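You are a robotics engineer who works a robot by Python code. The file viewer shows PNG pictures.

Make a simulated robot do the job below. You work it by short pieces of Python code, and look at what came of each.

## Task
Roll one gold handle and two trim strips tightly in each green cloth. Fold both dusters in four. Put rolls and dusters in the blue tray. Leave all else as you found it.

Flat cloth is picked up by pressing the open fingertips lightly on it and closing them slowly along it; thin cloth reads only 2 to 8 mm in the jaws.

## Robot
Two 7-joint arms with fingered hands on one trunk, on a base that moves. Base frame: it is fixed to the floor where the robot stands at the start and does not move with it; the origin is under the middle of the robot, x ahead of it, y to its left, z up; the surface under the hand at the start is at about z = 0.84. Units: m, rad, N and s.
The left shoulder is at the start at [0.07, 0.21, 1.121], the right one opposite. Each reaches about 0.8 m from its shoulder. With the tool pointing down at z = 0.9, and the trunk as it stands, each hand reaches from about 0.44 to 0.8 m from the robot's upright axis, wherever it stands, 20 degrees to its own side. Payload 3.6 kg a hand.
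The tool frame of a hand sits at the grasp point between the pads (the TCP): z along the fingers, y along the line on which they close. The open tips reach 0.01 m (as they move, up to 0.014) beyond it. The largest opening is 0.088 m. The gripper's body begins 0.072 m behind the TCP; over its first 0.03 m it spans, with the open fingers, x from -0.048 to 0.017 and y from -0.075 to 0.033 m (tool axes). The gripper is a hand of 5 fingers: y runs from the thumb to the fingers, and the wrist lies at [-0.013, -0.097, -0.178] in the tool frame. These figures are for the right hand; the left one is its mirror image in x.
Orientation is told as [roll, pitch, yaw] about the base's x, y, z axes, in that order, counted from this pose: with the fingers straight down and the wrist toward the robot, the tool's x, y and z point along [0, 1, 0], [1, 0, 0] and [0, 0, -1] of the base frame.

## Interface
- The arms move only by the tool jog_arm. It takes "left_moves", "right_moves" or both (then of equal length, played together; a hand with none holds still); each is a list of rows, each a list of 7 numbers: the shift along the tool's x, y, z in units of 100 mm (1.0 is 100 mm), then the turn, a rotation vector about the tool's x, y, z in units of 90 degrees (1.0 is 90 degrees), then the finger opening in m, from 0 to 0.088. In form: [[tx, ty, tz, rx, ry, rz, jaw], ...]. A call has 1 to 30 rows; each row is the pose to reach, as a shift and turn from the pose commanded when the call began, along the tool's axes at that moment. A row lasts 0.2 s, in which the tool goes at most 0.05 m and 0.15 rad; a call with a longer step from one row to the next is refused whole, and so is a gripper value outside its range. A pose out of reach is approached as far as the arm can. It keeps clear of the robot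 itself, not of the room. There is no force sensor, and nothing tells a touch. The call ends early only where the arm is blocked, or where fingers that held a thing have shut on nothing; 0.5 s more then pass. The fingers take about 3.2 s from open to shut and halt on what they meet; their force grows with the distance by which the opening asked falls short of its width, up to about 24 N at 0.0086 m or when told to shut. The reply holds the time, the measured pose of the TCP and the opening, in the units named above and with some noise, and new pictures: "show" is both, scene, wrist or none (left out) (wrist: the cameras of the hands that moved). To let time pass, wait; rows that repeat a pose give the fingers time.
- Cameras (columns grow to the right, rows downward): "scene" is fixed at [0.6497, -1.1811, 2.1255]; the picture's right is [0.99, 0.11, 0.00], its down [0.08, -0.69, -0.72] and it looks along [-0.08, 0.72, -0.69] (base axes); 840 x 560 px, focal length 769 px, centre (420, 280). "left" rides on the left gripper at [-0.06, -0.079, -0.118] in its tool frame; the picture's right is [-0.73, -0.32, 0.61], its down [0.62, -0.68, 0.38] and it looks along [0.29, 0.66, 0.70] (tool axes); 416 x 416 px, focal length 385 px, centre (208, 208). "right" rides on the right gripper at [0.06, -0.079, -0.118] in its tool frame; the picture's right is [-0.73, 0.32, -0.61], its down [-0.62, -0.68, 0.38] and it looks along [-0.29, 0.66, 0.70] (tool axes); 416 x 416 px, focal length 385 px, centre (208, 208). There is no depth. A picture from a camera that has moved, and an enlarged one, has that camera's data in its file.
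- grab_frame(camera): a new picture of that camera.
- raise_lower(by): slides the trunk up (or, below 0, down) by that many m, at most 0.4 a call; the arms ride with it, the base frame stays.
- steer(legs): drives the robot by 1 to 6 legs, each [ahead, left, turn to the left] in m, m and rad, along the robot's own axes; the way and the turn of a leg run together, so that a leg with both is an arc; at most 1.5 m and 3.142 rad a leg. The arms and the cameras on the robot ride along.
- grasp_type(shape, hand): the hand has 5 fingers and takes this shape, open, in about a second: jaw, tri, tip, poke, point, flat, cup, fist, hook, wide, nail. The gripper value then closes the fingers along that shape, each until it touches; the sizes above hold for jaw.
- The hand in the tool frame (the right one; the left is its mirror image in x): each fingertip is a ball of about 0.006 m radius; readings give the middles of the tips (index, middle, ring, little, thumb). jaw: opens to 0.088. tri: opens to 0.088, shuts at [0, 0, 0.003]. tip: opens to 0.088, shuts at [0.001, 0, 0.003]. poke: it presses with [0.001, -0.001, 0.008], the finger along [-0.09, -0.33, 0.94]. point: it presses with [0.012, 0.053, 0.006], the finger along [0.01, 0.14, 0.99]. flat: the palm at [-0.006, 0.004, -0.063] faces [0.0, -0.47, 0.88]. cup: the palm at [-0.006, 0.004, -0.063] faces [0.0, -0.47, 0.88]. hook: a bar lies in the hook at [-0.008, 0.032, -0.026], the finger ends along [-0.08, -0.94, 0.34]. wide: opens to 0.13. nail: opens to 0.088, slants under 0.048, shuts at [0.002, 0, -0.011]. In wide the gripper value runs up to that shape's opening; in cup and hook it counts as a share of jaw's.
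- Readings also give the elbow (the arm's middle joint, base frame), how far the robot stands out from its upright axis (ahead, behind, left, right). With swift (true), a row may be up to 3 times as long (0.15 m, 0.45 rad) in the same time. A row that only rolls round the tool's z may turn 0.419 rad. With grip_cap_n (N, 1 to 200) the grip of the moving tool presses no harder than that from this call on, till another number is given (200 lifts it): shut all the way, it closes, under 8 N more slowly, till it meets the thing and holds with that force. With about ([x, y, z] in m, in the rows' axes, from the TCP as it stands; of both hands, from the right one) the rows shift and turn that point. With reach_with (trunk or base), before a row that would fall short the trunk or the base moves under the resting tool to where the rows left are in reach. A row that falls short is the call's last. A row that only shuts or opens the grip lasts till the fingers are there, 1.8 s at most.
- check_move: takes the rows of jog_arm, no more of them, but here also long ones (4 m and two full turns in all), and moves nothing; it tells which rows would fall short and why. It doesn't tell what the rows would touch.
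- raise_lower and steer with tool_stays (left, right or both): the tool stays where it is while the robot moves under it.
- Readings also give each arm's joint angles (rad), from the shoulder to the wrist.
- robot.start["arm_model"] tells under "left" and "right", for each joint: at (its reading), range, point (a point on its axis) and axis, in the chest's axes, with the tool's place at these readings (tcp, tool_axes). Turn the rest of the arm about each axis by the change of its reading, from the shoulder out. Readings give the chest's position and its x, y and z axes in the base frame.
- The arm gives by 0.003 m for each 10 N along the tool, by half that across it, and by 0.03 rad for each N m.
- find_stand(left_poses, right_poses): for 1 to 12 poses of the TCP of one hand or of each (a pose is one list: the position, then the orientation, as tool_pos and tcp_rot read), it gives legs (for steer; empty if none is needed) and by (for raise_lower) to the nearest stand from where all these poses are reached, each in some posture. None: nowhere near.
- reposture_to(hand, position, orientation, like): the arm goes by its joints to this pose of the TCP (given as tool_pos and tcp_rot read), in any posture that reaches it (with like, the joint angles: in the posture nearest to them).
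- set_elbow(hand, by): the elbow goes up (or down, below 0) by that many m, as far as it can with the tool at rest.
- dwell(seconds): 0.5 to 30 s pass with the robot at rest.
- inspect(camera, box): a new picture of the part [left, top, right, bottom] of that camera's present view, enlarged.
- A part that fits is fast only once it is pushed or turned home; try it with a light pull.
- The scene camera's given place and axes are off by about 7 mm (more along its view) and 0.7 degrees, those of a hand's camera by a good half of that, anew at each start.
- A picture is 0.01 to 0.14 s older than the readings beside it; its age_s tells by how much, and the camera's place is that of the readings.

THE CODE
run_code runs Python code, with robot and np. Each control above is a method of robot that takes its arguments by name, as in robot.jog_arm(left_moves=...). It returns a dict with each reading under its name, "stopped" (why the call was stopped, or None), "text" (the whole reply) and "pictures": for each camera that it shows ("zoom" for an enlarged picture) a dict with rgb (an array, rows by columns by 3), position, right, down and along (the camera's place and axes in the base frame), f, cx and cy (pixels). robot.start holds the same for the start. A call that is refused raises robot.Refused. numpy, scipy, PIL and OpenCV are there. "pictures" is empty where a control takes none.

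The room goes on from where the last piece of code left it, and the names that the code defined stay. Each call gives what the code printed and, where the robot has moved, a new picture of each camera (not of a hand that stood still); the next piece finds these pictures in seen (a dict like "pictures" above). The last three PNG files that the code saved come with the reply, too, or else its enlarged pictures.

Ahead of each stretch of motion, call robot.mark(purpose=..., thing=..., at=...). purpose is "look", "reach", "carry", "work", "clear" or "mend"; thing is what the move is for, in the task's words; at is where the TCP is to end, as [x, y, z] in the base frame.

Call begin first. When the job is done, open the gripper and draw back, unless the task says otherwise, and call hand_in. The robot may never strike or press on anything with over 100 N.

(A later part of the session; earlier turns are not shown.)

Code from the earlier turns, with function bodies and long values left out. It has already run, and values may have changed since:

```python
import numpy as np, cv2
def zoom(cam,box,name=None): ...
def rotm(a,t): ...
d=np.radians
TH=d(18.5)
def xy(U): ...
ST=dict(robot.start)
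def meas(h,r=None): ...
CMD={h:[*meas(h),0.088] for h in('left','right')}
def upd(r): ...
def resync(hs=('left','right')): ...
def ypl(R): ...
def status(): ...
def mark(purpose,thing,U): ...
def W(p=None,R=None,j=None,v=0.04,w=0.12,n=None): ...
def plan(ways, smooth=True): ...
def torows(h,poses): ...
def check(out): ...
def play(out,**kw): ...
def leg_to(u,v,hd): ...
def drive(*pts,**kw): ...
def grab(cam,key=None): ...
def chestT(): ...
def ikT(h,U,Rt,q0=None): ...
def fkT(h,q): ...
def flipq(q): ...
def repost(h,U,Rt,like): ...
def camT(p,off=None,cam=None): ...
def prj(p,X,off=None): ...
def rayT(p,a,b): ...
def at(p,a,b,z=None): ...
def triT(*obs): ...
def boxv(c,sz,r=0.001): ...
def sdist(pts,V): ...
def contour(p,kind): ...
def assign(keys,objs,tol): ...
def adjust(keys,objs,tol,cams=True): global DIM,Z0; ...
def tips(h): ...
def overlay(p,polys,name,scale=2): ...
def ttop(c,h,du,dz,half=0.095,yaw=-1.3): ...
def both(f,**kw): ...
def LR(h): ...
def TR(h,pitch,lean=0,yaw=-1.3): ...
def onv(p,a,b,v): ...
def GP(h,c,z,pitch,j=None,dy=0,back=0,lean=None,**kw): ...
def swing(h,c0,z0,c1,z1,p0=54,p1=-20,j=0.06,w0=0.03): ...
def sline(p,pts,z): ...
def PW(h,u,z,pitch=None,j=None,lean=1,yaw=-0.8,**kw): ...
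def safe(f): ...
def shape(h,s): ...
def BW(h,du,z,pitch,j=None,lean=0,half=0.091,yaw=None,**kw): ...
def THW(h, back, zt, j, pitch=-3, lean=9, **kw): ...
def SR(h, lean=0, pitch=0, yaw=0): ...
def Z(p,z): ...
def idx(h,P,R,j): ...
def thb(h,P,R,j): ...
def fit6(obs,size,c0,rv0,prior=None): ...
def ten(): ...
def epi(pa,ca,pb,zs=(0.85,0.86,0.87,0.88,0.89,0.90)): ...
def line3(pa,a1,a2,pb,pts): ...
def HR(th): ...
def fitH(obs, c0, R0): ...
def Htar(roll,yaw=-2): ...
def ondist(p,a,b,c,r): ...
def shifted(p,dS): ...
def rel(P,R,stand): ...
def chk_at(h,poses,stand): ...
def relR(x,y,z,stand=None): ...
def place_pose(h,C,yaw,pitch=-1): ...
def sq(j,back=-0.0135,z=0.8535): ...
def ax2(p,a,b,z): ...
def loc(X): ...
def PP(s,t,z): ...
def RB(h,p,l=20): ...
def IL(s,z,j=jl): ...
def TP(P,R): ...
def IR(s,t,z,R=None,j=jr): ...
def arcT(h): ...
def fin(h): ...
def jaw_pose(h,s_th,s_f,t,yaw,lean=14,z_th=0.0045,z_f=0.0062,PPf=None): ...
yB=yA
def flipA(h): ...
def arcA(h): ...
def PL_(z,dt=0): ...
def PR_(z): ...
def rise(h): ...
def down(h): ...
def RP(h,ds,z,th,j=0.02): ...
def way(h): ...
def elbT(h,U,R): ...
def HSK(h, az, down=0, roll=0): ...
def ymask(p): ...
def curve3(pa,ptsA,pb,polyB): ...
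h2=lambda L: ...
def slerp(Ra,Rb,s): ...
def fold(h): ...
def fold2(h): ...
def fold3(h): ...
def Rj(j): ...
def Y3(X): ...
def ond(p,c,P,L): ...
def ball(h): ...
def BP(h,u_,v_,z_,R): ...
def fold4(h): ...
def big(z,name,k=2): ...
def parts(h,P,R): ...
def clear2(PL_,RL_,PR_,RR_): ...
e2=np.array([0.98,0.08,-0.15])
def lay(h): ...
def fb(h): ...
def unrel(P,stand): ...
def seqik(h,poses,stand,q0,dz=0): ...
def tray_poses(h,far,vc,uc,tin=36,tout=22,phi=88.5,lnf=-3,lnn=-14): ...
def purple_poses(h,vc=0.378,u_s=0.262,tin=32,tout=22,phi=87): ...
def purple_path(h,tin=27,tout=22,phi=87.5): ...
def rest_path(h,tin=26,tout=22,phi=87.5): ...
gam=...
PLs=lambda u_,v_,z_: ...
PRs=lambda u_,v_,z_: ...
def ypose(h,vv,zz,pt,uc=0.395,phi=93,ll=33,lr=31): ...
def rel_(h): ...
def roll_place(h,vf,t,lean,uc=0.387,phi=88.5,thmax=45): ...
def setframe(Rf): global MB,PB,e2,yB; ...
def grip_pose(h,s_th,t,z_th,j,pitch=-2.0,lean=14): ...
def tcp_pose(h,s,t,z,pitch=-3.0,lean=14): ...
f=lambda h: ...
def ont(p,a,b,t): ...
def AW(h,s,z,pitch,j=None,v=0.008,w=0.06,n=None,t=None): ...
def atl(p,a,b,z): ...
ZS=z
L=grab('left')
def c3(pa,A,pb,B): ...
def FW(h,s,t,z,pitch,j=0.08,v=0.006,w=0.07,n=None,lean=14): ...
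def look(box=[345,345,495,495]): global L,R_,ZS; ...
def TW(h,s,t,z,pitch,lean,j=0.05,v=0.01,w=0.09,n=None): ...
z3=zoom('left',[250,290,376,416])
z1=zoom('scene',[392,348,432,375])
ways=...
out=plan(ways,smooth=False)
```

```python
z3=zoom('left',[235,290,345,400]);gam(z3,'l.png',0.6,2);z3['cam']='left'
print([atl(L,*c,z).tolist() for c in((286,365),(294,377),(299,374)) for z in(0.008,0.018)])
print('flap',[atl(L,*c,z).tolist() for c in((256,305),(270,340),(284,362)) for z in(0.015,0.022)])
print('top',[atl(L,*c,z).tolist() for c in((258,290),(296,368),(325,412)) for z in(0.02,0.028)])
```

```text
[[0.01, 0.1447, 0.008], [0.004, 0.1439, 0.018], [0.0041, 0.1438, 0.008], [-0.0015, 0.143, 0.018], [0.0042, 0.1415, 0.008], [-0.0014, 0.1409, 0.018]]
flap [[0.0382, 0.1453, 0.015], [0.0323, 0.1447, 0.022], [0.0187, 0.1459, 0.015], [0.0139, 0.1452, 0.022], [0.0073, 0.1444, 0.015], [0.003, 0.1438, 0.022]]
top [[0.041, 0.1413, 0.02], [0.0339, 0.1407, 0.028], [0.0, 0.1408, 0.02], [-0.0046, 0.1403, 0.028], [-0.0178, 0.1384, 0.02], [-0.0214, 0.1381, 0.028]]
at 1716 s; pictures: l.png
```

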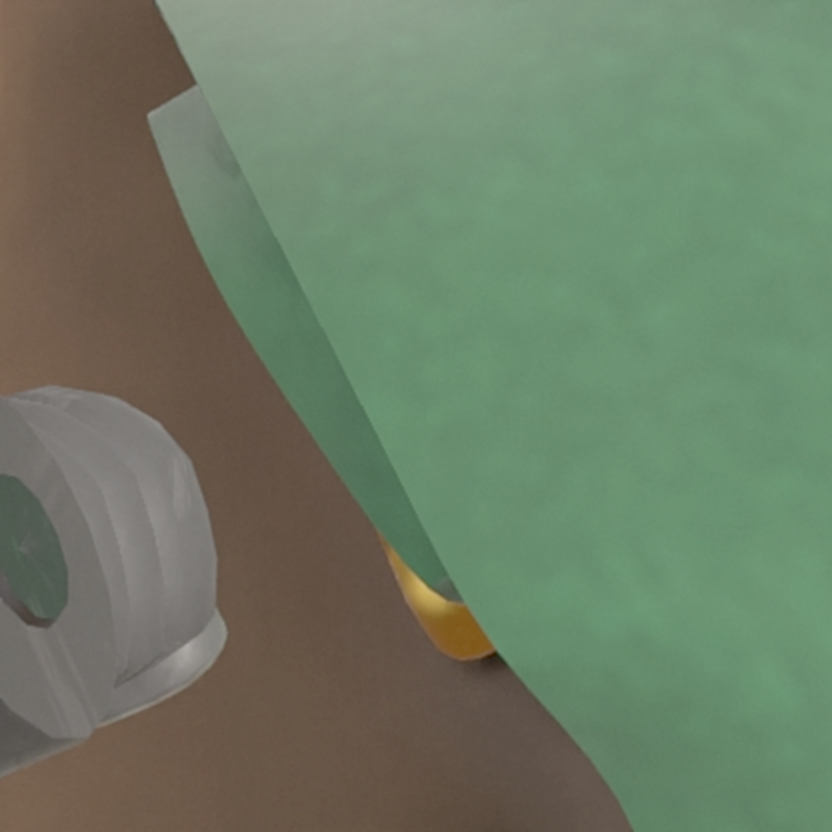

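```python
mark('mend','gold handle in roll A',PP(0.042,0.128,0.017))
ways={'left':[TW('left',0.013,0.157,0.018,-20,24,v=0.009),TW('left',0.013,0.153,0.0072,-20,28,v=0.004),TW('left',0.013,0.129,0.0072,-20,38,v=0.003),TW('left',0.014,0.150,0.0085,-20,35,v=0.007),
              TW('left',0.032,0.150,0.0075,-20,35,v=0.007),TW('left',0.032,0.131,0.0072,-20,38,v=0.003),TW('left',0.031,0.151,0.010,-20,34,v=0.007),TW('left',0.010,0.150,0.042,-14,20,v=0.012)]}
out=plan(ways,smooth=False);print(check(out)[:60],len(out['left']))
safe(lambda:play(out));status();look([355,335,505,485])
```

```text
every row is in reach
left fingertips at the last pose, as n 33
t 1723.6 stopped None stand [-0.049 -0.29 ] -8.1 chest z 1.123
  left [ 0.4879 -0.2797  0.893 ] [ -7.4 -14.  -20.2] w 0.049 err mm [-0.2 -0.1 -0.7] 0.2 q [ 1.78  0.76 -2.15  2.12  0.35 -0.87  2.09] elb [0.31 0.07 1.16]
  right [ 0.4369 -0.4912  0.851 ] [-7.2 -2.6 13.8] w 0.0732 err mm [-0.3  0.6  1.5] 0.5 q [ 1.41  0.94 -1.74  2.09  0.66 -0.96  1.53] elb [ 0.16 -0.76  1.08]
left [[0.0714, 0.1454, 0.0584], [0.074, 0.1586, 0.0532], [0.0757, 0.1723, 0.0515], [0.0742, 0.1879, 0.0561], [0.012, 0.1504, 0.0418]]
right [[0.0608, -0.0602, 0.0099], [0.0628, -0.0737, 0.007], [0.0622, -0.0871, 0.0061], [0.0625, -0.1035, 0.0161], [-0.0237, -0.0652, 0.005]]
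at 1724 s; pictures: scene, left, l.png, r.png, s.png
```

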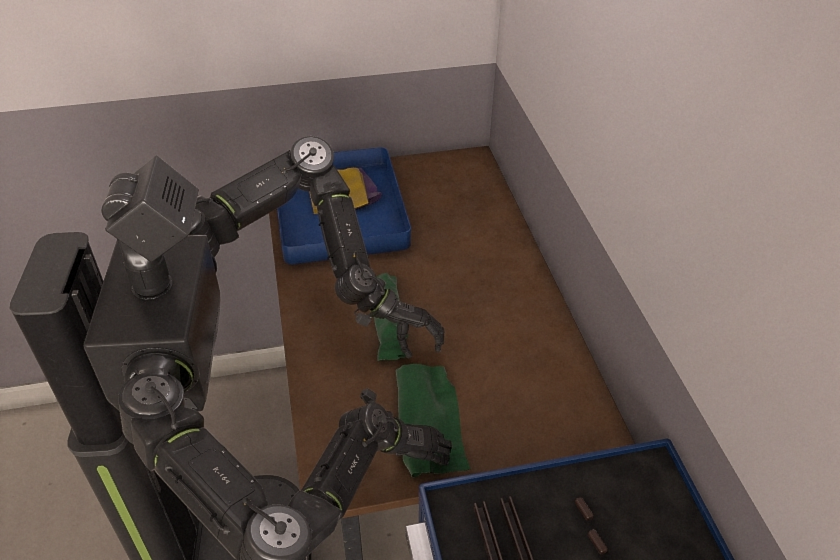

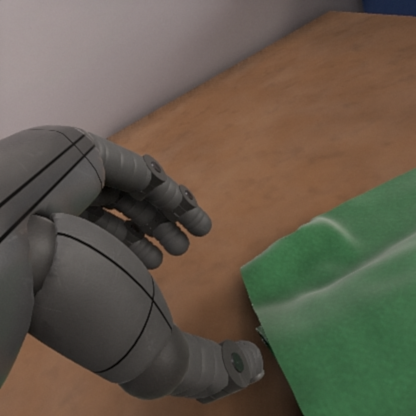

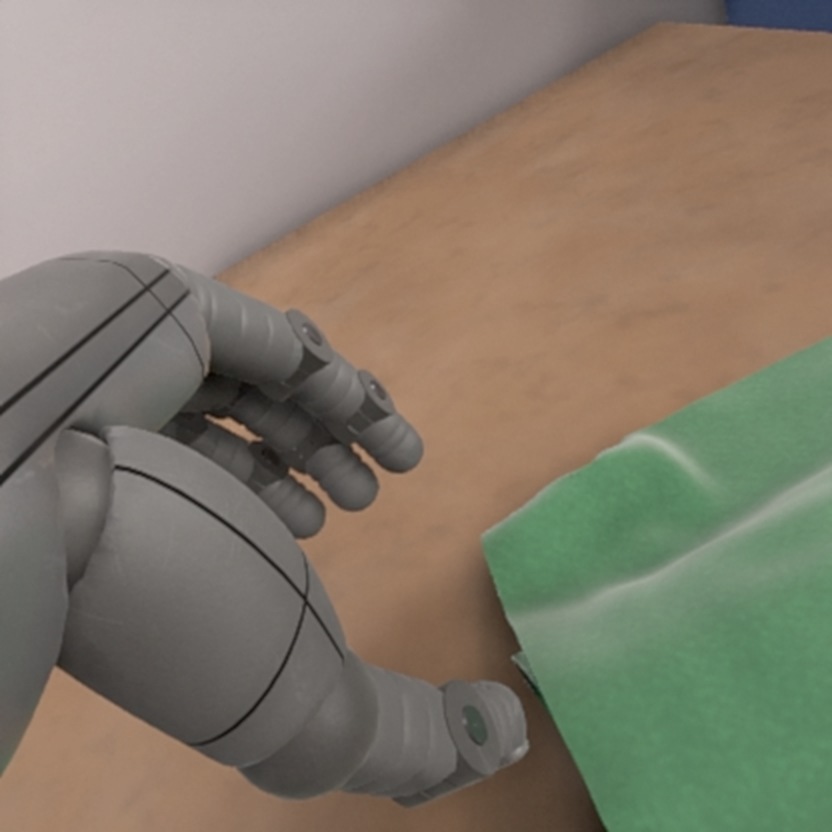

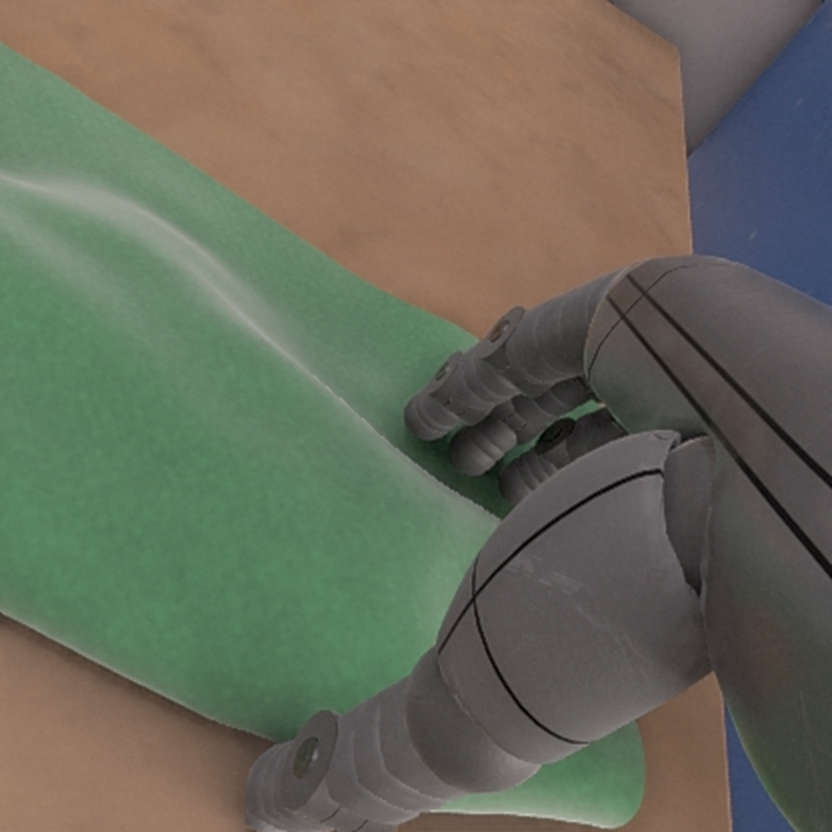

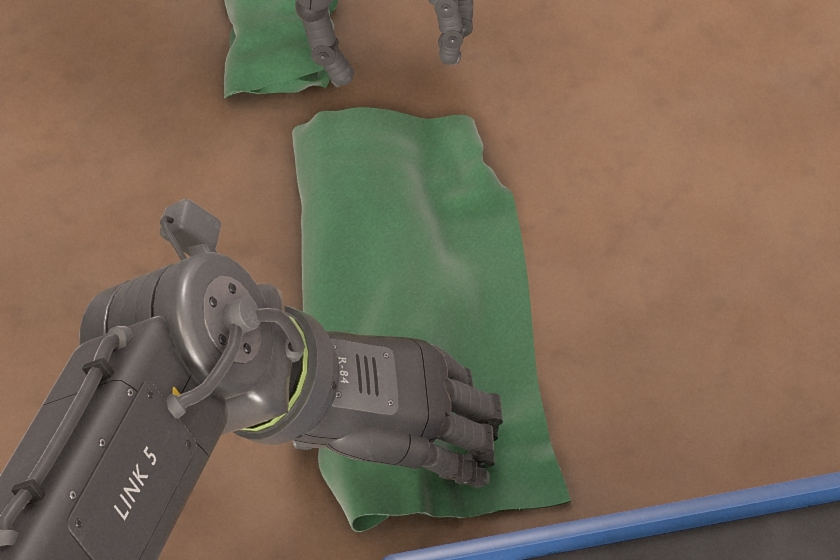

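```python
TA={'left':0.092,'right':-0.066}
mark('reach','roll A',PP(0.018,0.012,0.008))
ways={'left':[AW('left',0.018,0.048,-3,j=0.085,v=0.012,n=7),AW('left',0.016,0.026,-3,j=0.085,v=0.011),AW('left',0.016,0.008,-3,j=0.084,v=0.006),AW('left',0.0185,0.008,-3,j=0.056,n=7),AW('left',0.0195,0.0082,-3,j=0.034,n=8)],
      'right':[W(),W(),W(),AW('right',0.0185,0.008,-3,j=0.056,n=7),AW('right',0.0195,0.0082,-3,j=0.034,n=8)]}
out=plan(ways,smooth=False);print(check(out)[:60],len(out['left']))
safe(lambda:play(out,grip_cap_n=13));status();look([355,345,505,495])
```

```text
every row is in reach
left fingertips at the last pose, as n 28
t 1731.4 stopped None stand [-0.049 -0.29 ] -8.1 chest z 1.1245
  left [ 0.4567 -0.336   0.8512] [ -7.8  -2.9 -14.2] w 0.0468 err mm [-1.2 -0.8  1.5] 0.4 q [ 1.76  0.47 -2.16  2.    0.64 -0.95  2.07] elb [ 0.34 -0.01  1.16]
  right [ 0.4363 -0.4915  0.8513] [-7.2 -2.9 13.7] w 0.0471 err mm [-1.   0.3  1.6] 0.4 q [ 1.4   0.94 -1.74  2.09  0.64 -0.96  1.54] elb [ 0.16 -0.76  1.09]
left [[0.0486, 0.0853, 0.0103], [0.0502, 0.0991, 0.006], [0.0484, 0.1133, 0.0054], [0.0459, 0.1284, 0.0123], [-0.0129, 0.0893, 0.0071]]
right [[0.05, -0.0596, 0.01], [0.0512, -0.0729, 0.007], [0.049, -0.0884, 0.0064], [0.0452, -0.1026, 0.0119], [-0.0099, -0.0649, 0.0065]]
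at 1731 s; pictures: scene, right, left, l.png, r.png, s.png
```

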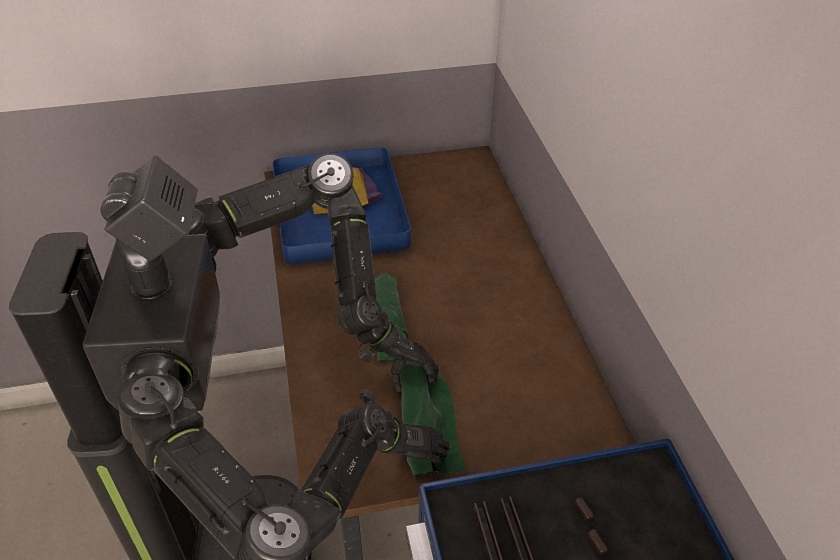

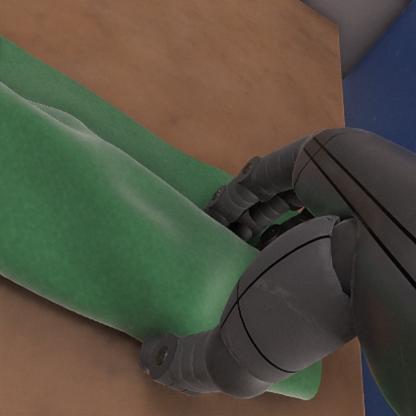

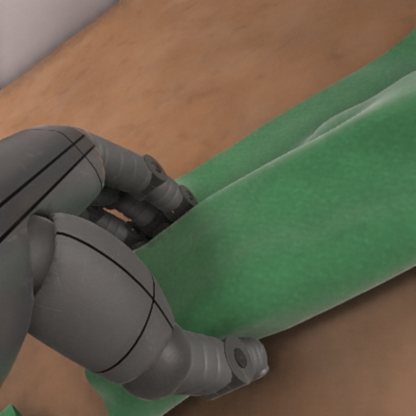

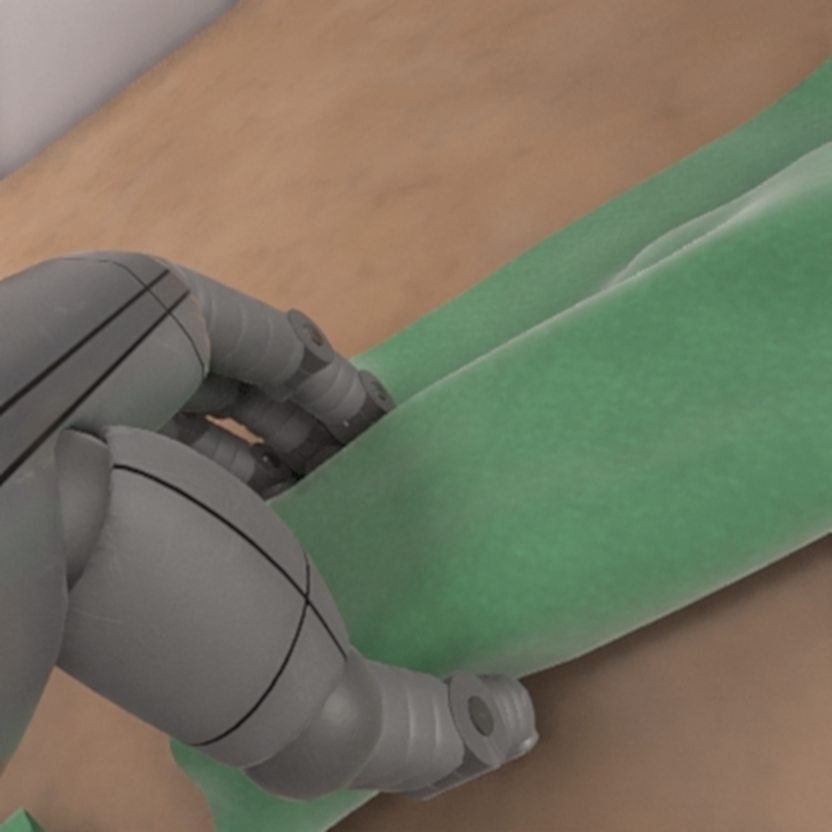

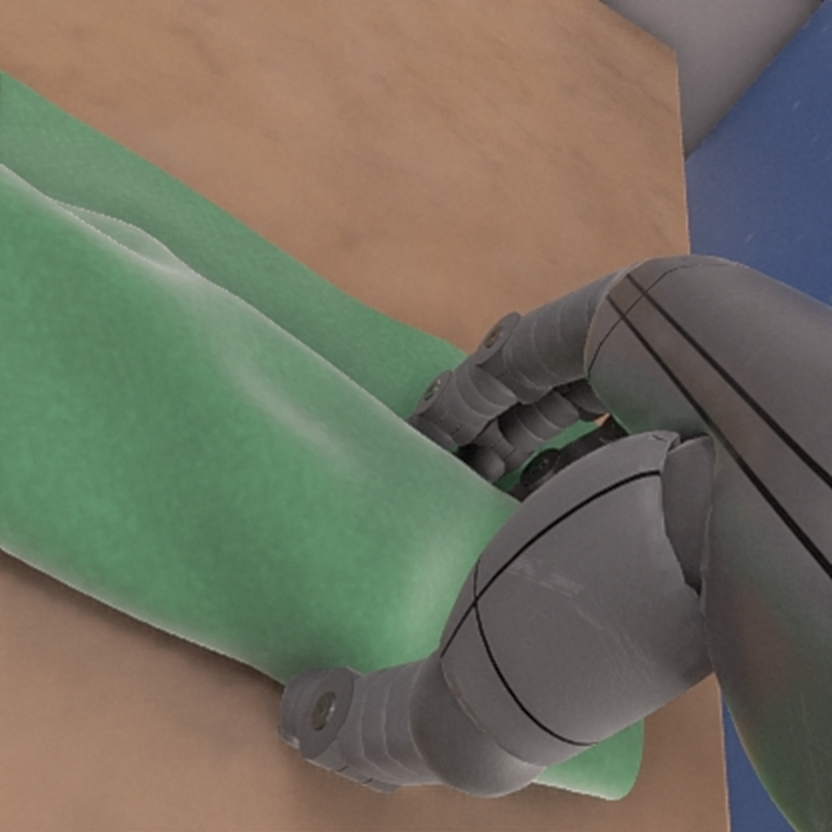

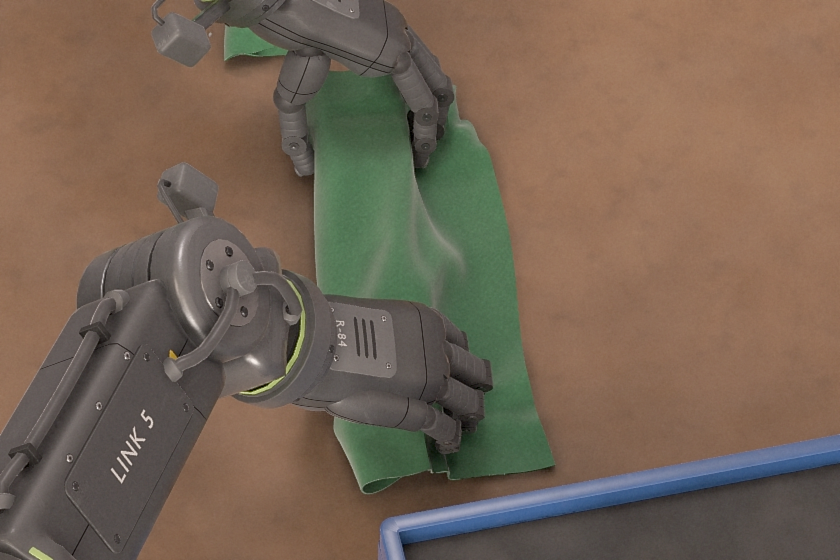

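```python
GB={h:(loc(CMD[h][0]),CMD[h][1].copy()) for h in TA}
def PV(h,th,ds,dz,j=0.012,v=0.005,w=0.06,n=None):
    l,R=GB[h];piv=np.array([l[0]+0.030,l[1],0.005]);M=rotm([0,1,0],d(th))
    q=piv+M@(l-piv)+[ds,0,dz];return W(PP(*q),rotm(e2,d(th))@R,j,v=v,w=w,n=n)
mark('carry','roll A',PP(0.025,0.012,0.05))
ways={h:[PV(h,0,0,0,n=2),PV(h,14,0,0.002),PV(h,28,0,0.004),PV(h,40,0,0.008),PV(h,41,0,0.028,v=0.004)] for h in TA}
out=plan(ways,smooth=False);print(check(out)[:60],len(out['left']))
safe(lambda:play(out,grip_cap_n=13));status();look([355,345,505,495])
```

```text
every row is in reach
left fingertips at the last pose, as n 22
t 1736.6 stopped None stand [-0.049 -0.29 ] -8.1 chest z 1.1245
  left [ 0.4672 -0.3376  0.8958] [ -7.7  38.  -13.8] w 0.0468 err mm [-0.  -1.2 -0.8] 0.4 q [ 1.78  0.36 -2.    1.42  1.94 -1.1   1.08] elb [ 0.35 -0.05  1.17]
  right [ 0.4469 -0.4933  0.8972] [-7.6 37.9 13.9] w 0.0471 err mm [ 0.3 -0.2  0.6] 0.2 q [ 1.68  0.67 -1.83  1.51  1.8  -1.24  0.92] elb [ 0.22 -0.71  1.14]
left [[0.0522, 0.0851, 0.0349], [0.0507, 0.0989, 0.0308], [0.0507, 0.1129, 0.0302], [0.0508, 0.1283, 0.0394], [0.0045, 0.0894, 0.072]]
right [[0.0533, -0.0601, 0.0353], [0.0506, -0.0739, 0.0313], [0.0475, -0.0876, 0.0329], [0.0506, -0.1032, 0.0399], [0.0052, -0.0632, 0.0719]]
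at 1737 s; pictures: scene, right, left, l.png, r.png, s.png
```

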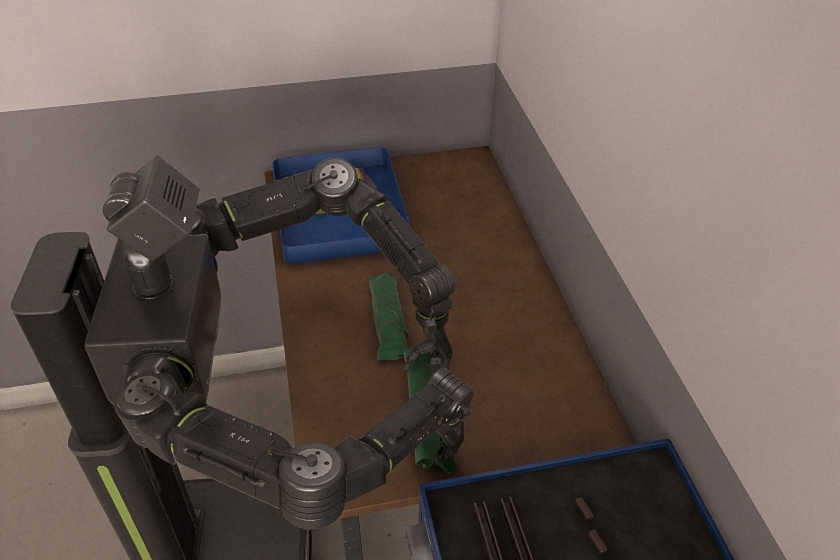

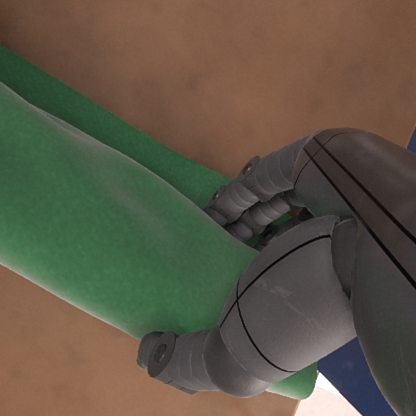

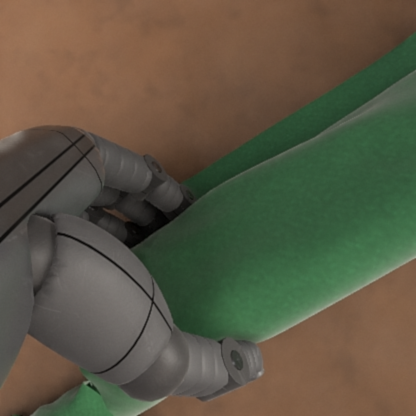

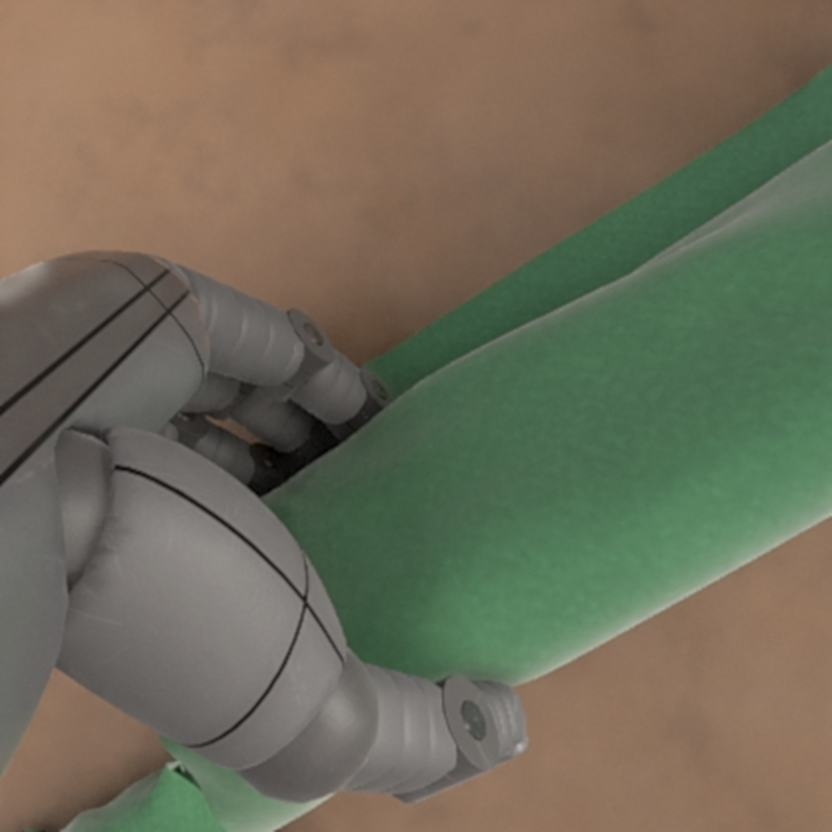

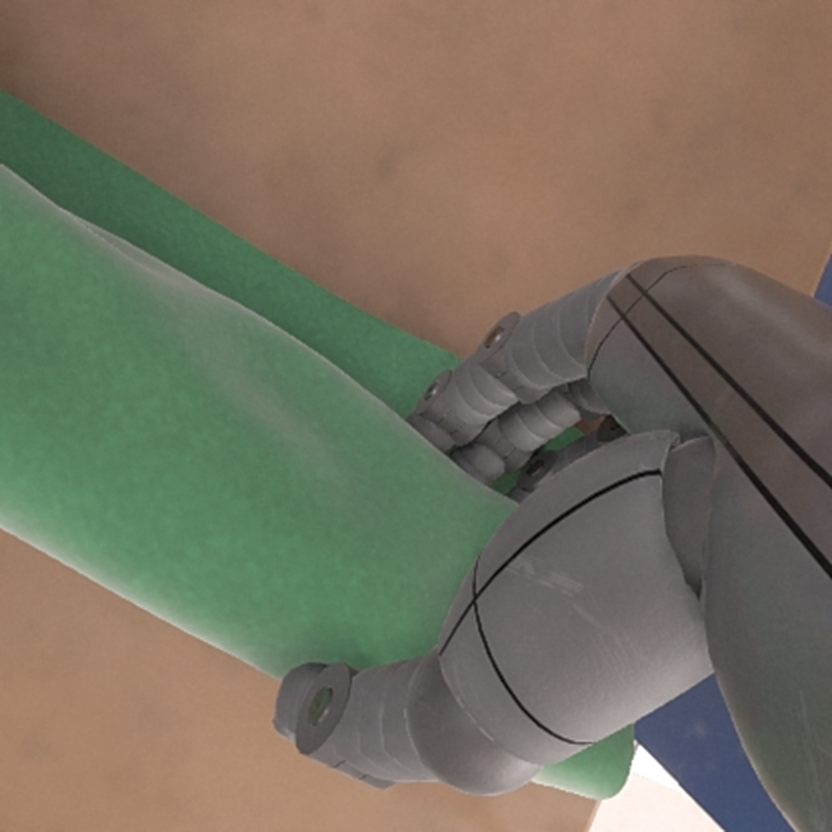

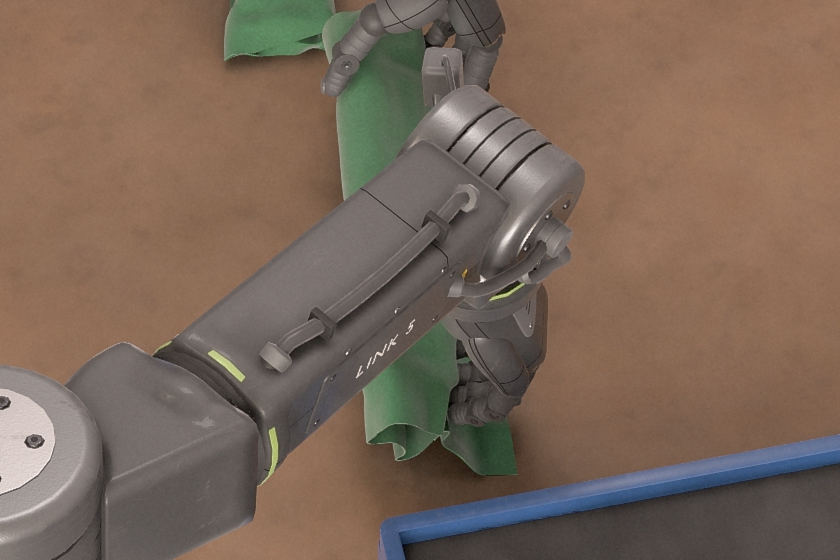

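```python
FIN={h:np.array(ST[h+'_fingertips']) for h in TA};print(FIN)
def TP_(h,vf,zf,pitch,uc=0.387,phi=88.5,lean=14,half=0.079):
    # pose that puts the middle fingertip at height zf over tray floor and at vf (at tray's mid u)
    M=rotm([0,0,1],d(phi));R=TR(h,pitch,lean,phi);f=R@FIN[h][1];fl=f@M
    return np.array([uc,vf,0.845+zf])+M@[-fl[0],half*(1 if h=='left' else -1),-fl[2]],R
SEQ=[(0.07,0.135,38),(0.095,0.075,38),(0.14,0.055,38),(0.168,0.027,38),(0.19,0.011,30),(0.192,0.009,8),(0.195,0.08,8)]
q0={h:np.array(ST[h+'_joints']) if h+'_joints' in ST else None for h in TA};print([k for k in ST])
```

```text
{'left': array([[-0.0052,  0.0302,  0.0023],
       [ 0.0092,  0.0315,  0.0031],
       [ 0.0229,  0.0318,  0.0003],
       [ 0.0361,  0.0262, -0.0105],
       [-0.0012, -0.0302,  0.0015]]), 'right': array([[ 0.0056,  0.0315,  0.0028],
       [-0.0089,  0.0319,  0.0041],
       [-0.0224,  0.0284,  0.0014],
       [-0.0357,  0.0266, -0.0095],
       [ 0.0024, -0.0289,  0.0026]])}
['stopped', 'text', 't', 'left_tool_pos', 'left_tcp_rot', 'left_grip_width', 'left_shape', 'left_fingertips', 'left_joint angles', 'left_elbow', 'right_tool_pos', 'right_tcp_rot', 'right_grip_width', 'right_shape', 'right_fingertips', 'right_joint angles', 'right_elbow', 'trunk travel left (down, up)', 'robot x, y, heading', 'stands out', 'chest position', 'chest axes', 'pictures', 'arm_model', "right joints allow a turn about the tool's z of", "left joints allow a turn about the tool's z of", 'stopped in row 4 (right hand)', 'stopped in row 5 (right hand)', 'stopped in row 3 (right hand)', 'stopped in row 4 (left hand)', 'right hand out of reach, approached as far as the arm can', 'stopped in row 5 (left hand)', 'stopped in row 6 (right hand)', 'stopped in row 7 (left hand)', 'stopped in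 row 9 (left hand)', 'stopped in row 2 (left hand)', 'stopped in row 14 (right hand)', 'stopped in row 19 (right hand)', 'stopped in row 7 (right hand)']
at 1737 s; pictures: none, as the robot has not moved
```

```python
q0={h:np.array(ST[h+'_joint angles']) for h in TA};print(ST['stands out'],ST['trunk travel left (down, up)'])
for stand in ((0.03,-0.19,66),(0.05,-0.22,66),(0.06,-0.24,70),(0.08,-0.26,72),(0.05,-0.2,62),(0.08,-0.22,68)):
  for dz in (0,0.06):
    s=''
    for h in TA:
        r=seqik(h,[TP_(h,*a) for a in SEQ],stand,q0[h],dz)
        s+=' | %s err %.4f mg %s elb v max %.2f z min %.2f'%(h[0],max(a[0] for a in r),np.round([a[1] for a in r],2).tolist(),max(a[2][1] for a in r),min(a[2][2] for a in r))
    print(stand,dz,s)
```

```text
[0.6, 0.27, 0.37, 0.45] [-0.66, 0.28]
(0.03, -0.19, 66) 0  | l err 0.0000 mg [0.32, 0.41, 0.39, 0.38, 0.36, 0.19, 0.22] elb v max 0.24 z min 1.18 | r err 0.0288 mg [0.02, 0.05, 0.11, 0.14, 0.25, 0.57, 0.4] elb v max -0.11 z min 1.10
(0.03, -0.19, 66) 0.06  | l err 0.0001 mg [0.37, 0.4, 0.39, 0.38, 0.35, 0.14, 0.17] elb v max 0.24 z min 1.18 | r err 0.0018 mg [0.02, 0.14, 0.18, 0.21, 0.32, 0.68, 0.51] elb v max -0.10 z min 1.14
(0.05, -0.22, 66) 0  | l err 0.0000 mg [0.32, 0.4, 0.38, 0.37, 0.36, 0.2, 0.22] elb v max 0.22 z min 1.17 | r err 0.0098 mg [0.02, 0.09, 0.13, 0.15, 0.26, 0.57, 0.4] elb v max -0.11 z min 1.10
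(0.05, -0.22, 66) 0.06  | l err 0.0000 mg [0.37, 0.41, 0.39, 0.38, 0.36, 0.15, 0.18] elb v max 0.22 z min 1.18 | r err 0.0000 mg [0.05, 0.16, 0.19, 0.22, 0.32, 0.67, 0.5] elb v max -0.10 z min 1.13
(0.06, -0.24, 70) 0  | l err 0.0000 mg [0.31, 0.39, 0.36, 0.36, 0.37, 0.23, 0.23] elb v max 0.19 z min 1.17 | r err 0.0150 mg [0.02, 0.08, 0.12, 0.15, 0.26, 0.57, 0.4] elb v max -0.11 z min 1.10
(0.06, -0.24, 70) 0.06  | l err 0.0000 mg [0.36, 0.4, 0.38, 0.37, 0.37, 0.19, 0.2] elb v max 0.19 z min 1.17 | r err 0.0000 mg [0.04, 0.16, 0.19, 0.22, 0.33, 0.68, 0.51] elb v max -0.10 z min 1.13
(0.08, -0.26, 72) 0  | l err 0.0000 mg [0.3, 0.38, 0.35, 0.35, 0.37, 0.25, 0.24] elb v max 0.17 z min 1.17 | r err 0.0096 mg [0.02, 0.09, 0.13, 0.16, 0.27, 0.57, 0.4] elb v max -0.11 z min 1.10
(0.08, -0.26, 72) 0.06  | l err 0.0000 mg [0.36, 0.4, 0.38, 0.37, 0.37, 0.21, 0.21] elb v max 0.17 z min 1.17 | r err 0.0000 mg [0.05, 0.17, 0.2, 0.22, 0.33, 0.67, 0.51] elb v max -0.10 z min 1.13
(0.05, -0.2, 62) 0  | l err 0.0000 mg [0.33, 0.42, 0.39, 0.38, 0.35, 0.16, 0.21] elb v max 0.25 z min 1.18 | r err 0.0030 mg [0.02, 0.11, 0.14, 0.16, 0.27, 0.56, 0.4] elb v max -0.11 z min 1.10
(0.05, -0.2, 62) 0.06  | l err 0.0001 mg [0.38, 0.4, 0.38, 0.38, 0.34, 0.11, 0.16] elb v max 0.25 z min 1.18 | r err 0.0000 mg [0.07, 0.18, 0.2, 0.22, 0.33, 0.66, 0.5] elb v max -0.10 z min 1.13
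(0.08, -0.22, 68) 0  | l err 0.0000 mg [0.33, 0.42, 0.39, 0.38, 0.37, 0.19, 0.22] elb v max 0.22 z min 1.18 | r err 0.0082 mg [0.02, 0.1, 0.14, 0.17, 0.27, 0.57, 0.4] elb v max -0.11 z min 1.10
(0.08, -0.22, 68) 0.06  | l err 0.0000 mg [0.38, 0.41, 0.39, 0.38, 0.36, 0.14, 0.18] elb v max 0.22 z min 1.18 | r err 0.0000 mg [0.06, 0.17, 0.21, 0.24, 0.34, 0.67, 0.5] elb v max -0.10 z min 1.13
at 1737 s; pictures: none, as the robot has not moved
```

```python
STR=(0.05,-0.20,65)
mark('carry','roll A',[0.387,0.16,0.86])
keep={h:list(CMD[h]) for h in TA};z0=ST['chest position'][2]
r=upd(robot.raise_lower(by=0.08));resync()
for h in TA: CMD[h][2]=0.012
status()
print(np.linalg.norm(CMD['left'][0]-CMD['right'][0]),np.linalg.norm(keep['left'][0]-keep['right'][0]))
look([355,310,505,480])
```

```text
t 1738.2 stopped None stand [-0.049 -0.29 ] -8.1 chest z 1.2039
  left [ 0.468  -0.3372  0.975 ] [ -7.7  38.  -13.8] w 0.0468 err mm [0. 0. 0.] 0.0 q [ 1.78  0.36 -2.    1.42  1.95 -1.1   1.08] elb [ 0.35 -0.05  1.25]
  right [ 0.4476 -0.4928  0.9764] [-7.6 38.  13.9] w 0.0471 err mm [0. 0. 0.] 0.0 q [ 1.67  0.66 -1.83  1.51  1.8  -1.25  0.93] elb [ 0.22 -0.71  1.22]
0.15690111535613757 0.15799999999999995
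left [[0.0529, 0.0856, 0.1141], [0.0514, 0.0994, 0.11], [0.0514, 0.1134, 0.1094], [0.0515, 0.1288, 0.1186], [0.0052, 0.0899, 0.1512]]
right [[0.0539, -0.0595, 0.1144], [0.0512, -0.0733, 0.1104], [0.0481, -0.087, 0.1121], [0.0512, -0.1026, 0.119], [0.0059, -0.0626, 0.1512]]
at 1739 s; pictures: scene, right, left, l.png, r.png, s.png
```

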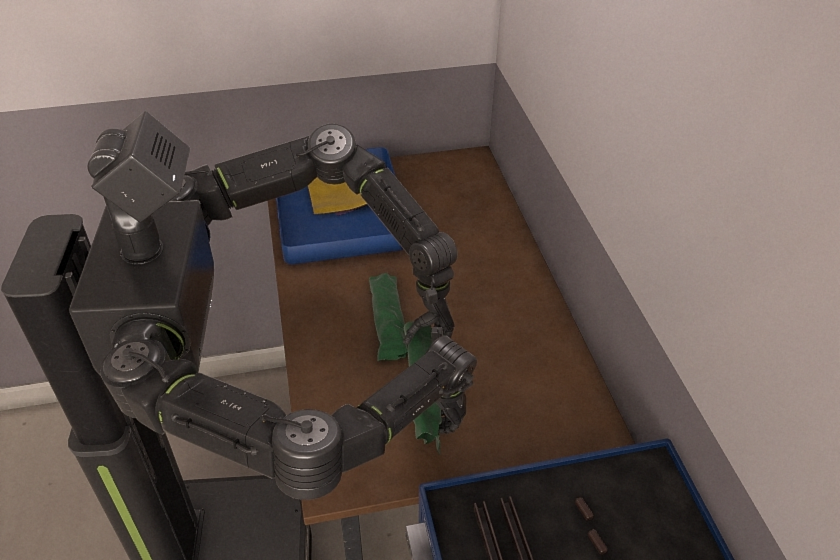

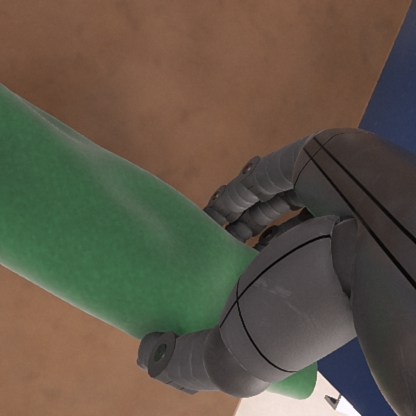

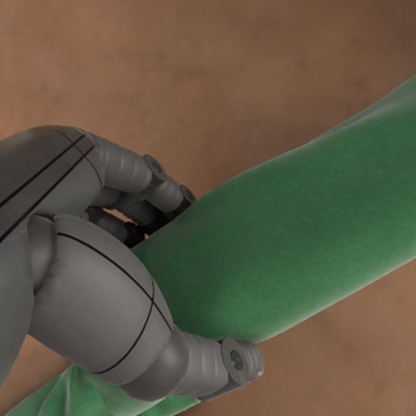

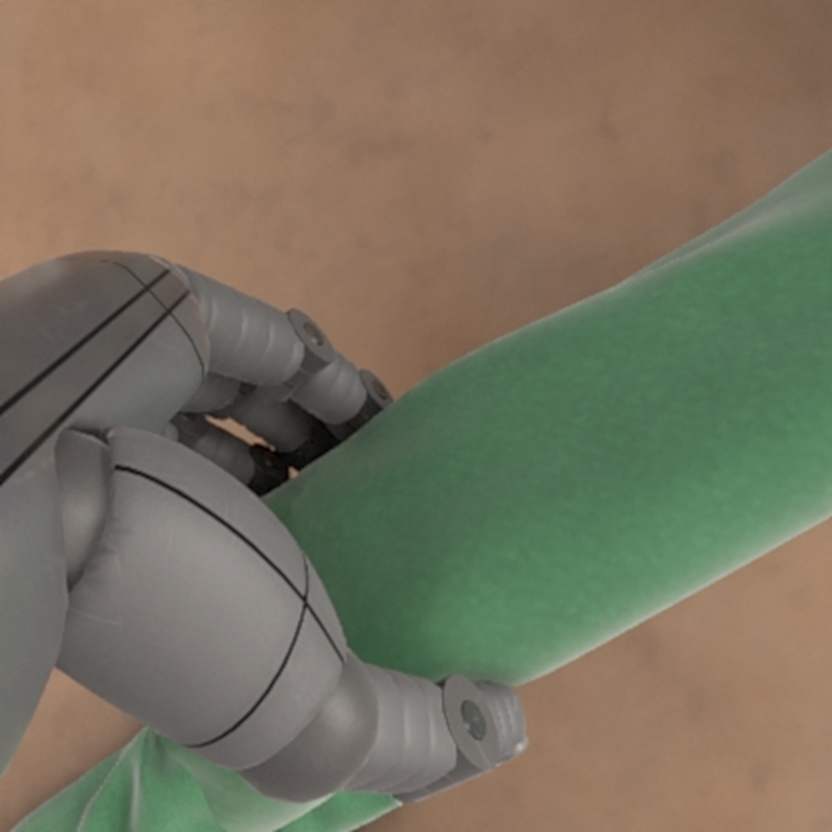

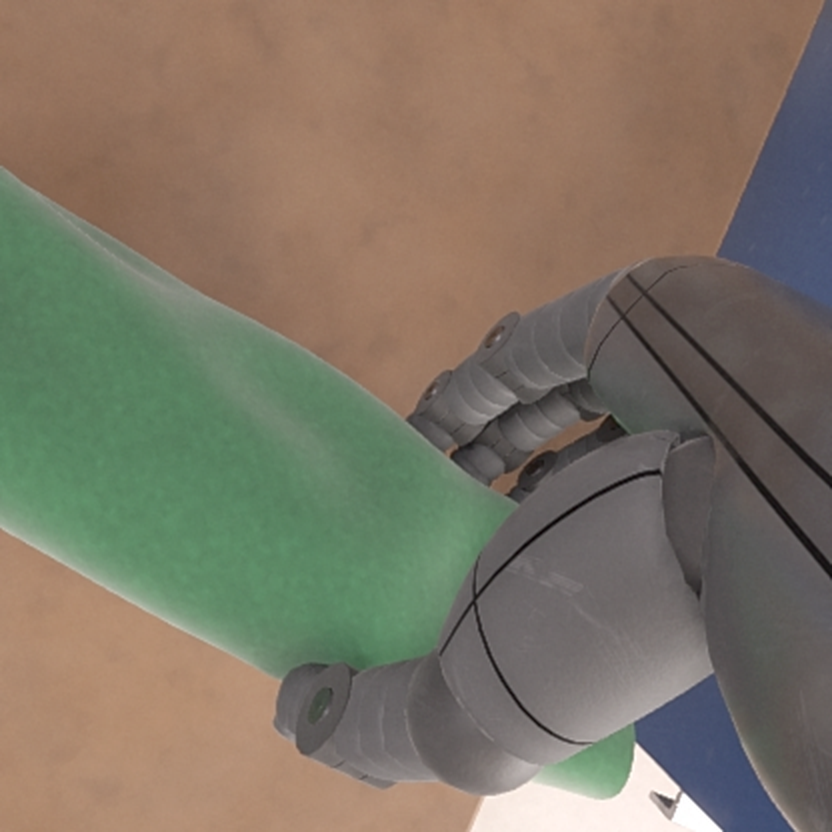

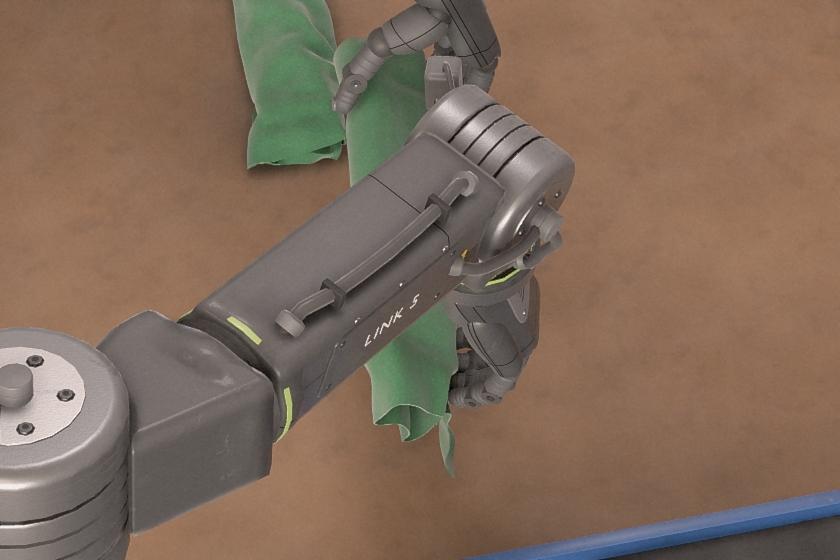

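```python
for h in TA: CMD[h]=[keep[h][0]+[0,0,ST['chest position'][2]-z0],keep[h][1],0.012]
FY=0.0317;FZ=0.0036
def RG(h,u,v,z,yaw,pitch,half=0.079,lean=14):
    # (u,v,z): point midway between the two middle fingertips
    M=rotm([0,0,1],d(yaw));R=TR(h,pitch,lean,yaw);fl=(R@np.array([0.009*LR(h)*0+ (0.009 if h=='left' else -0.009),FY,FZ]))@M
    return np.array([u,v,z])+M@[-fl[0],half*(1 if h=='left' else -1),-fl[2]],R
def cur_rg(yaw,pitch):
    o=np.mean([RG(h,0,0,0,yaw,pitch)[0] for h in TA],0);return [*(np.mean([CMD[h][0] for h in TA],0)-o),yaw,pitch]
from scipy.interpolate import PchipInterpolator
def rigid(keys,ns,j=0.012,half=0.079):
    K=np.array(keys,float);T=np.r_[0,np.cumsum(ns)];f=PchipInterpolator(T,K);N=int(T[-1])
    ts=np.arange(1,N+1,dtype=float);ts=np.r_[0.35,1.0+0.0,np.arange(2,N),N-0.35,N] if N>3 else ts
    return {h:[[*RG(h,*f(t),half=half),j] for t in ts] for h in TA}
c0=cur_rg(yB,38);print(np.round(c0,4),[np.round(RG(h,*c0)[0]-CMD[h][0],4) for h in TA])
hd=-8.1;c=np.array([-0.049,-0.29,0]);M=rotm([0,0,1],d(hd))
tgt=c+M@[0.43,-0.105,0];c1=[tgt[0],tgt[1],0.975,hd+23.5,38];print(c1)
out=rigid([c0,c1],[9]);print(check(out)[:100])
print([RG(h,*c1)[0].round(3) for h in TA])
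# base path clearance to the table leg
def arcmin(a,b):
    th=d(b[2]-a[2]);ch=np.array(b[:2])-a[:2];P=[]
    for s in np.linspace(0,1,21):
        k=np.sin(s*th/2)/np.sin(th/2) if abs(th)>1e-6 else s
        P.append(np.array(a[:2])+k*rotm([0,0,1],(s-1)*th/2)[:2,:2]@ch)
    return min(np.linalg.norm(p-[0.23,-0.54]) for p in P)
print(arcmin((-0.049,-0.29,-8.1),STR),arcmin((-0.049,-0.29,-8.1),(-0.015,-0.215,18)),arcmin((-0.015,-0.215,18),STR))
```

```text
[ 0.4782 -0.4175  0.952  -7.5118 38.    ] [array([0., 0., 0.]), array([0., 0., 0.])]
[np.float64(0.3619155434646736), np.float64(-0.45454001379339903), 0.975, 15.4, 38]
every row is in reach
left fingertips at the last pose, as now bent (base frame): [[0.448, -0.255, 0
[array([ 0.32 , -0.384,  0.999]), array([ 0.362, -0.536,  0.999])]
0.3514532853617376 0.3746211419554428 0.38393499836048334
at 1739 s; pictures: scene
```

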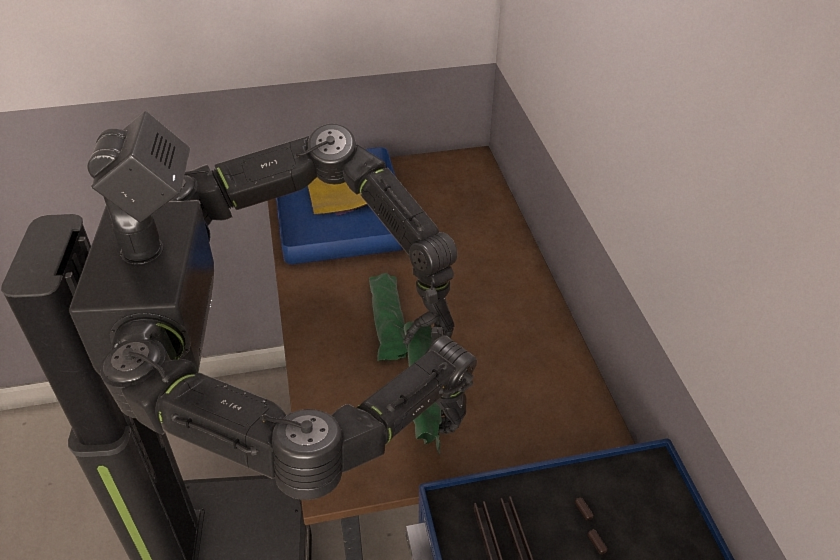

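```python
safe(lambda:play(out));status()
def legs_via(*pts):
    x,y,h0=ST['robot x, y, heading'];L_=[]
    for u,v,hd in pts:
        P=xy([u,v,0])[:2];t=P-[x,y];th=TH+d(hd)-h0;b=rotm([0,0,1],-h0)[:2,:2]@t
        V=np.eye(2) if abs(th)<1e-6 else np.array([[np.sin(th),-(1-np.cos(th))],[1-np.cos(th),np.sin(th)]])/th
        L_.append([*map(float,np.linalg.solve(V,b)),float(th)]);x,y,h0=P[0],P[1],h0+th
    return L_
def carry_drive(*pts):
    off={}
    for h in TA:
        p,R=meas(h);off[h]=(R.T@(CMD[h][0]-p),R.T@CMD[h][1],CMD[h][2])
    r=upd(robot.steer(legs=legs_via(*pts)))
    for h in TA:
        p,R=meas(h);CMD[h]=[p+R@off[h][0],R@off[h][1],off[h][2]]
    return r
if min(ST['left_grip_width'],ST['right_grip_width'])>0.04:
    r=carry_drive((-0.015,-0.215,18),STR);print(r['stopped']);status()
    look([260,120,440,290])
```

```text
t 1741.8 stopped None stand [-0.049 -0.29 ] -8.1 chest z 1.2039
  left [ 0.3201 -0.3847  0.999 ] [ 15.1  38.1 -14.2] w 0.0465 err mm [-0.2 -0.7  0. ] 0.3 q [ 2.02  0.31 -2.07  2.04  1.74 -0.9   2.15] elb [ 0.33 -0.06  1.32]
  right [ 0.3624 -0.5366  0.9994] [15.5 38.2 13.9] w 0.0471 err mm [ 0.2 -0.2  0.4] 0.3 q [ 1.9   0.86 -2.03  1.8   1.92 -1.24  0.56] elb [ 0.17 -0.75  1.26]
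stopped in leg 2: the held thing left the tool; the commanded pose is now the measured one
t 1746.2 stopped stopped in leg 2: the held thing left the tool; the commanded pose is now the measured one stand [ 0.029 -0.208] 49.4 chest z 1.2039
  left [0.3097 0.0504 0.9989] [ 72.6  38.  -14.1] w 0.0105 err mm [ 0.5 -0.5  0. ] 0.3 q [ 2.02  0.31 -2.07  2.04  1.74 -0.91  2.15] elb [0.04 0.23 1.32]
  right [0.4605 0.0041 0.9998] [73.  38.1 14. ] w 0.0109 err mm [0.3 0.  0.4] 0.3 q [ 1.9   0.86 -2.03  1.8   1.92 -1.24  0.56] elb [ 0.54 -0.27  1.26]
left [[-0.1721, 0.4603, 0.1527], [-0.1853, 0.4619, 0.1495], [-0.1993, 0.4639, 0.1455], [-0.2123, 0.4726, 0.15], [-0.1778, 0.4563, 0.1584]]
right [[-0.0267, 0.4349, 0.1527], [-0.0127, 0.4327, 0.1504], [0.0011, 0.4308, 0.1458], [0.0162, 0.4333, 0.1508], [-0.0217, 0.4303, 0.1592]]
at 1746 s; pictures: scene, right, left, l.png, r.png, s.png
```

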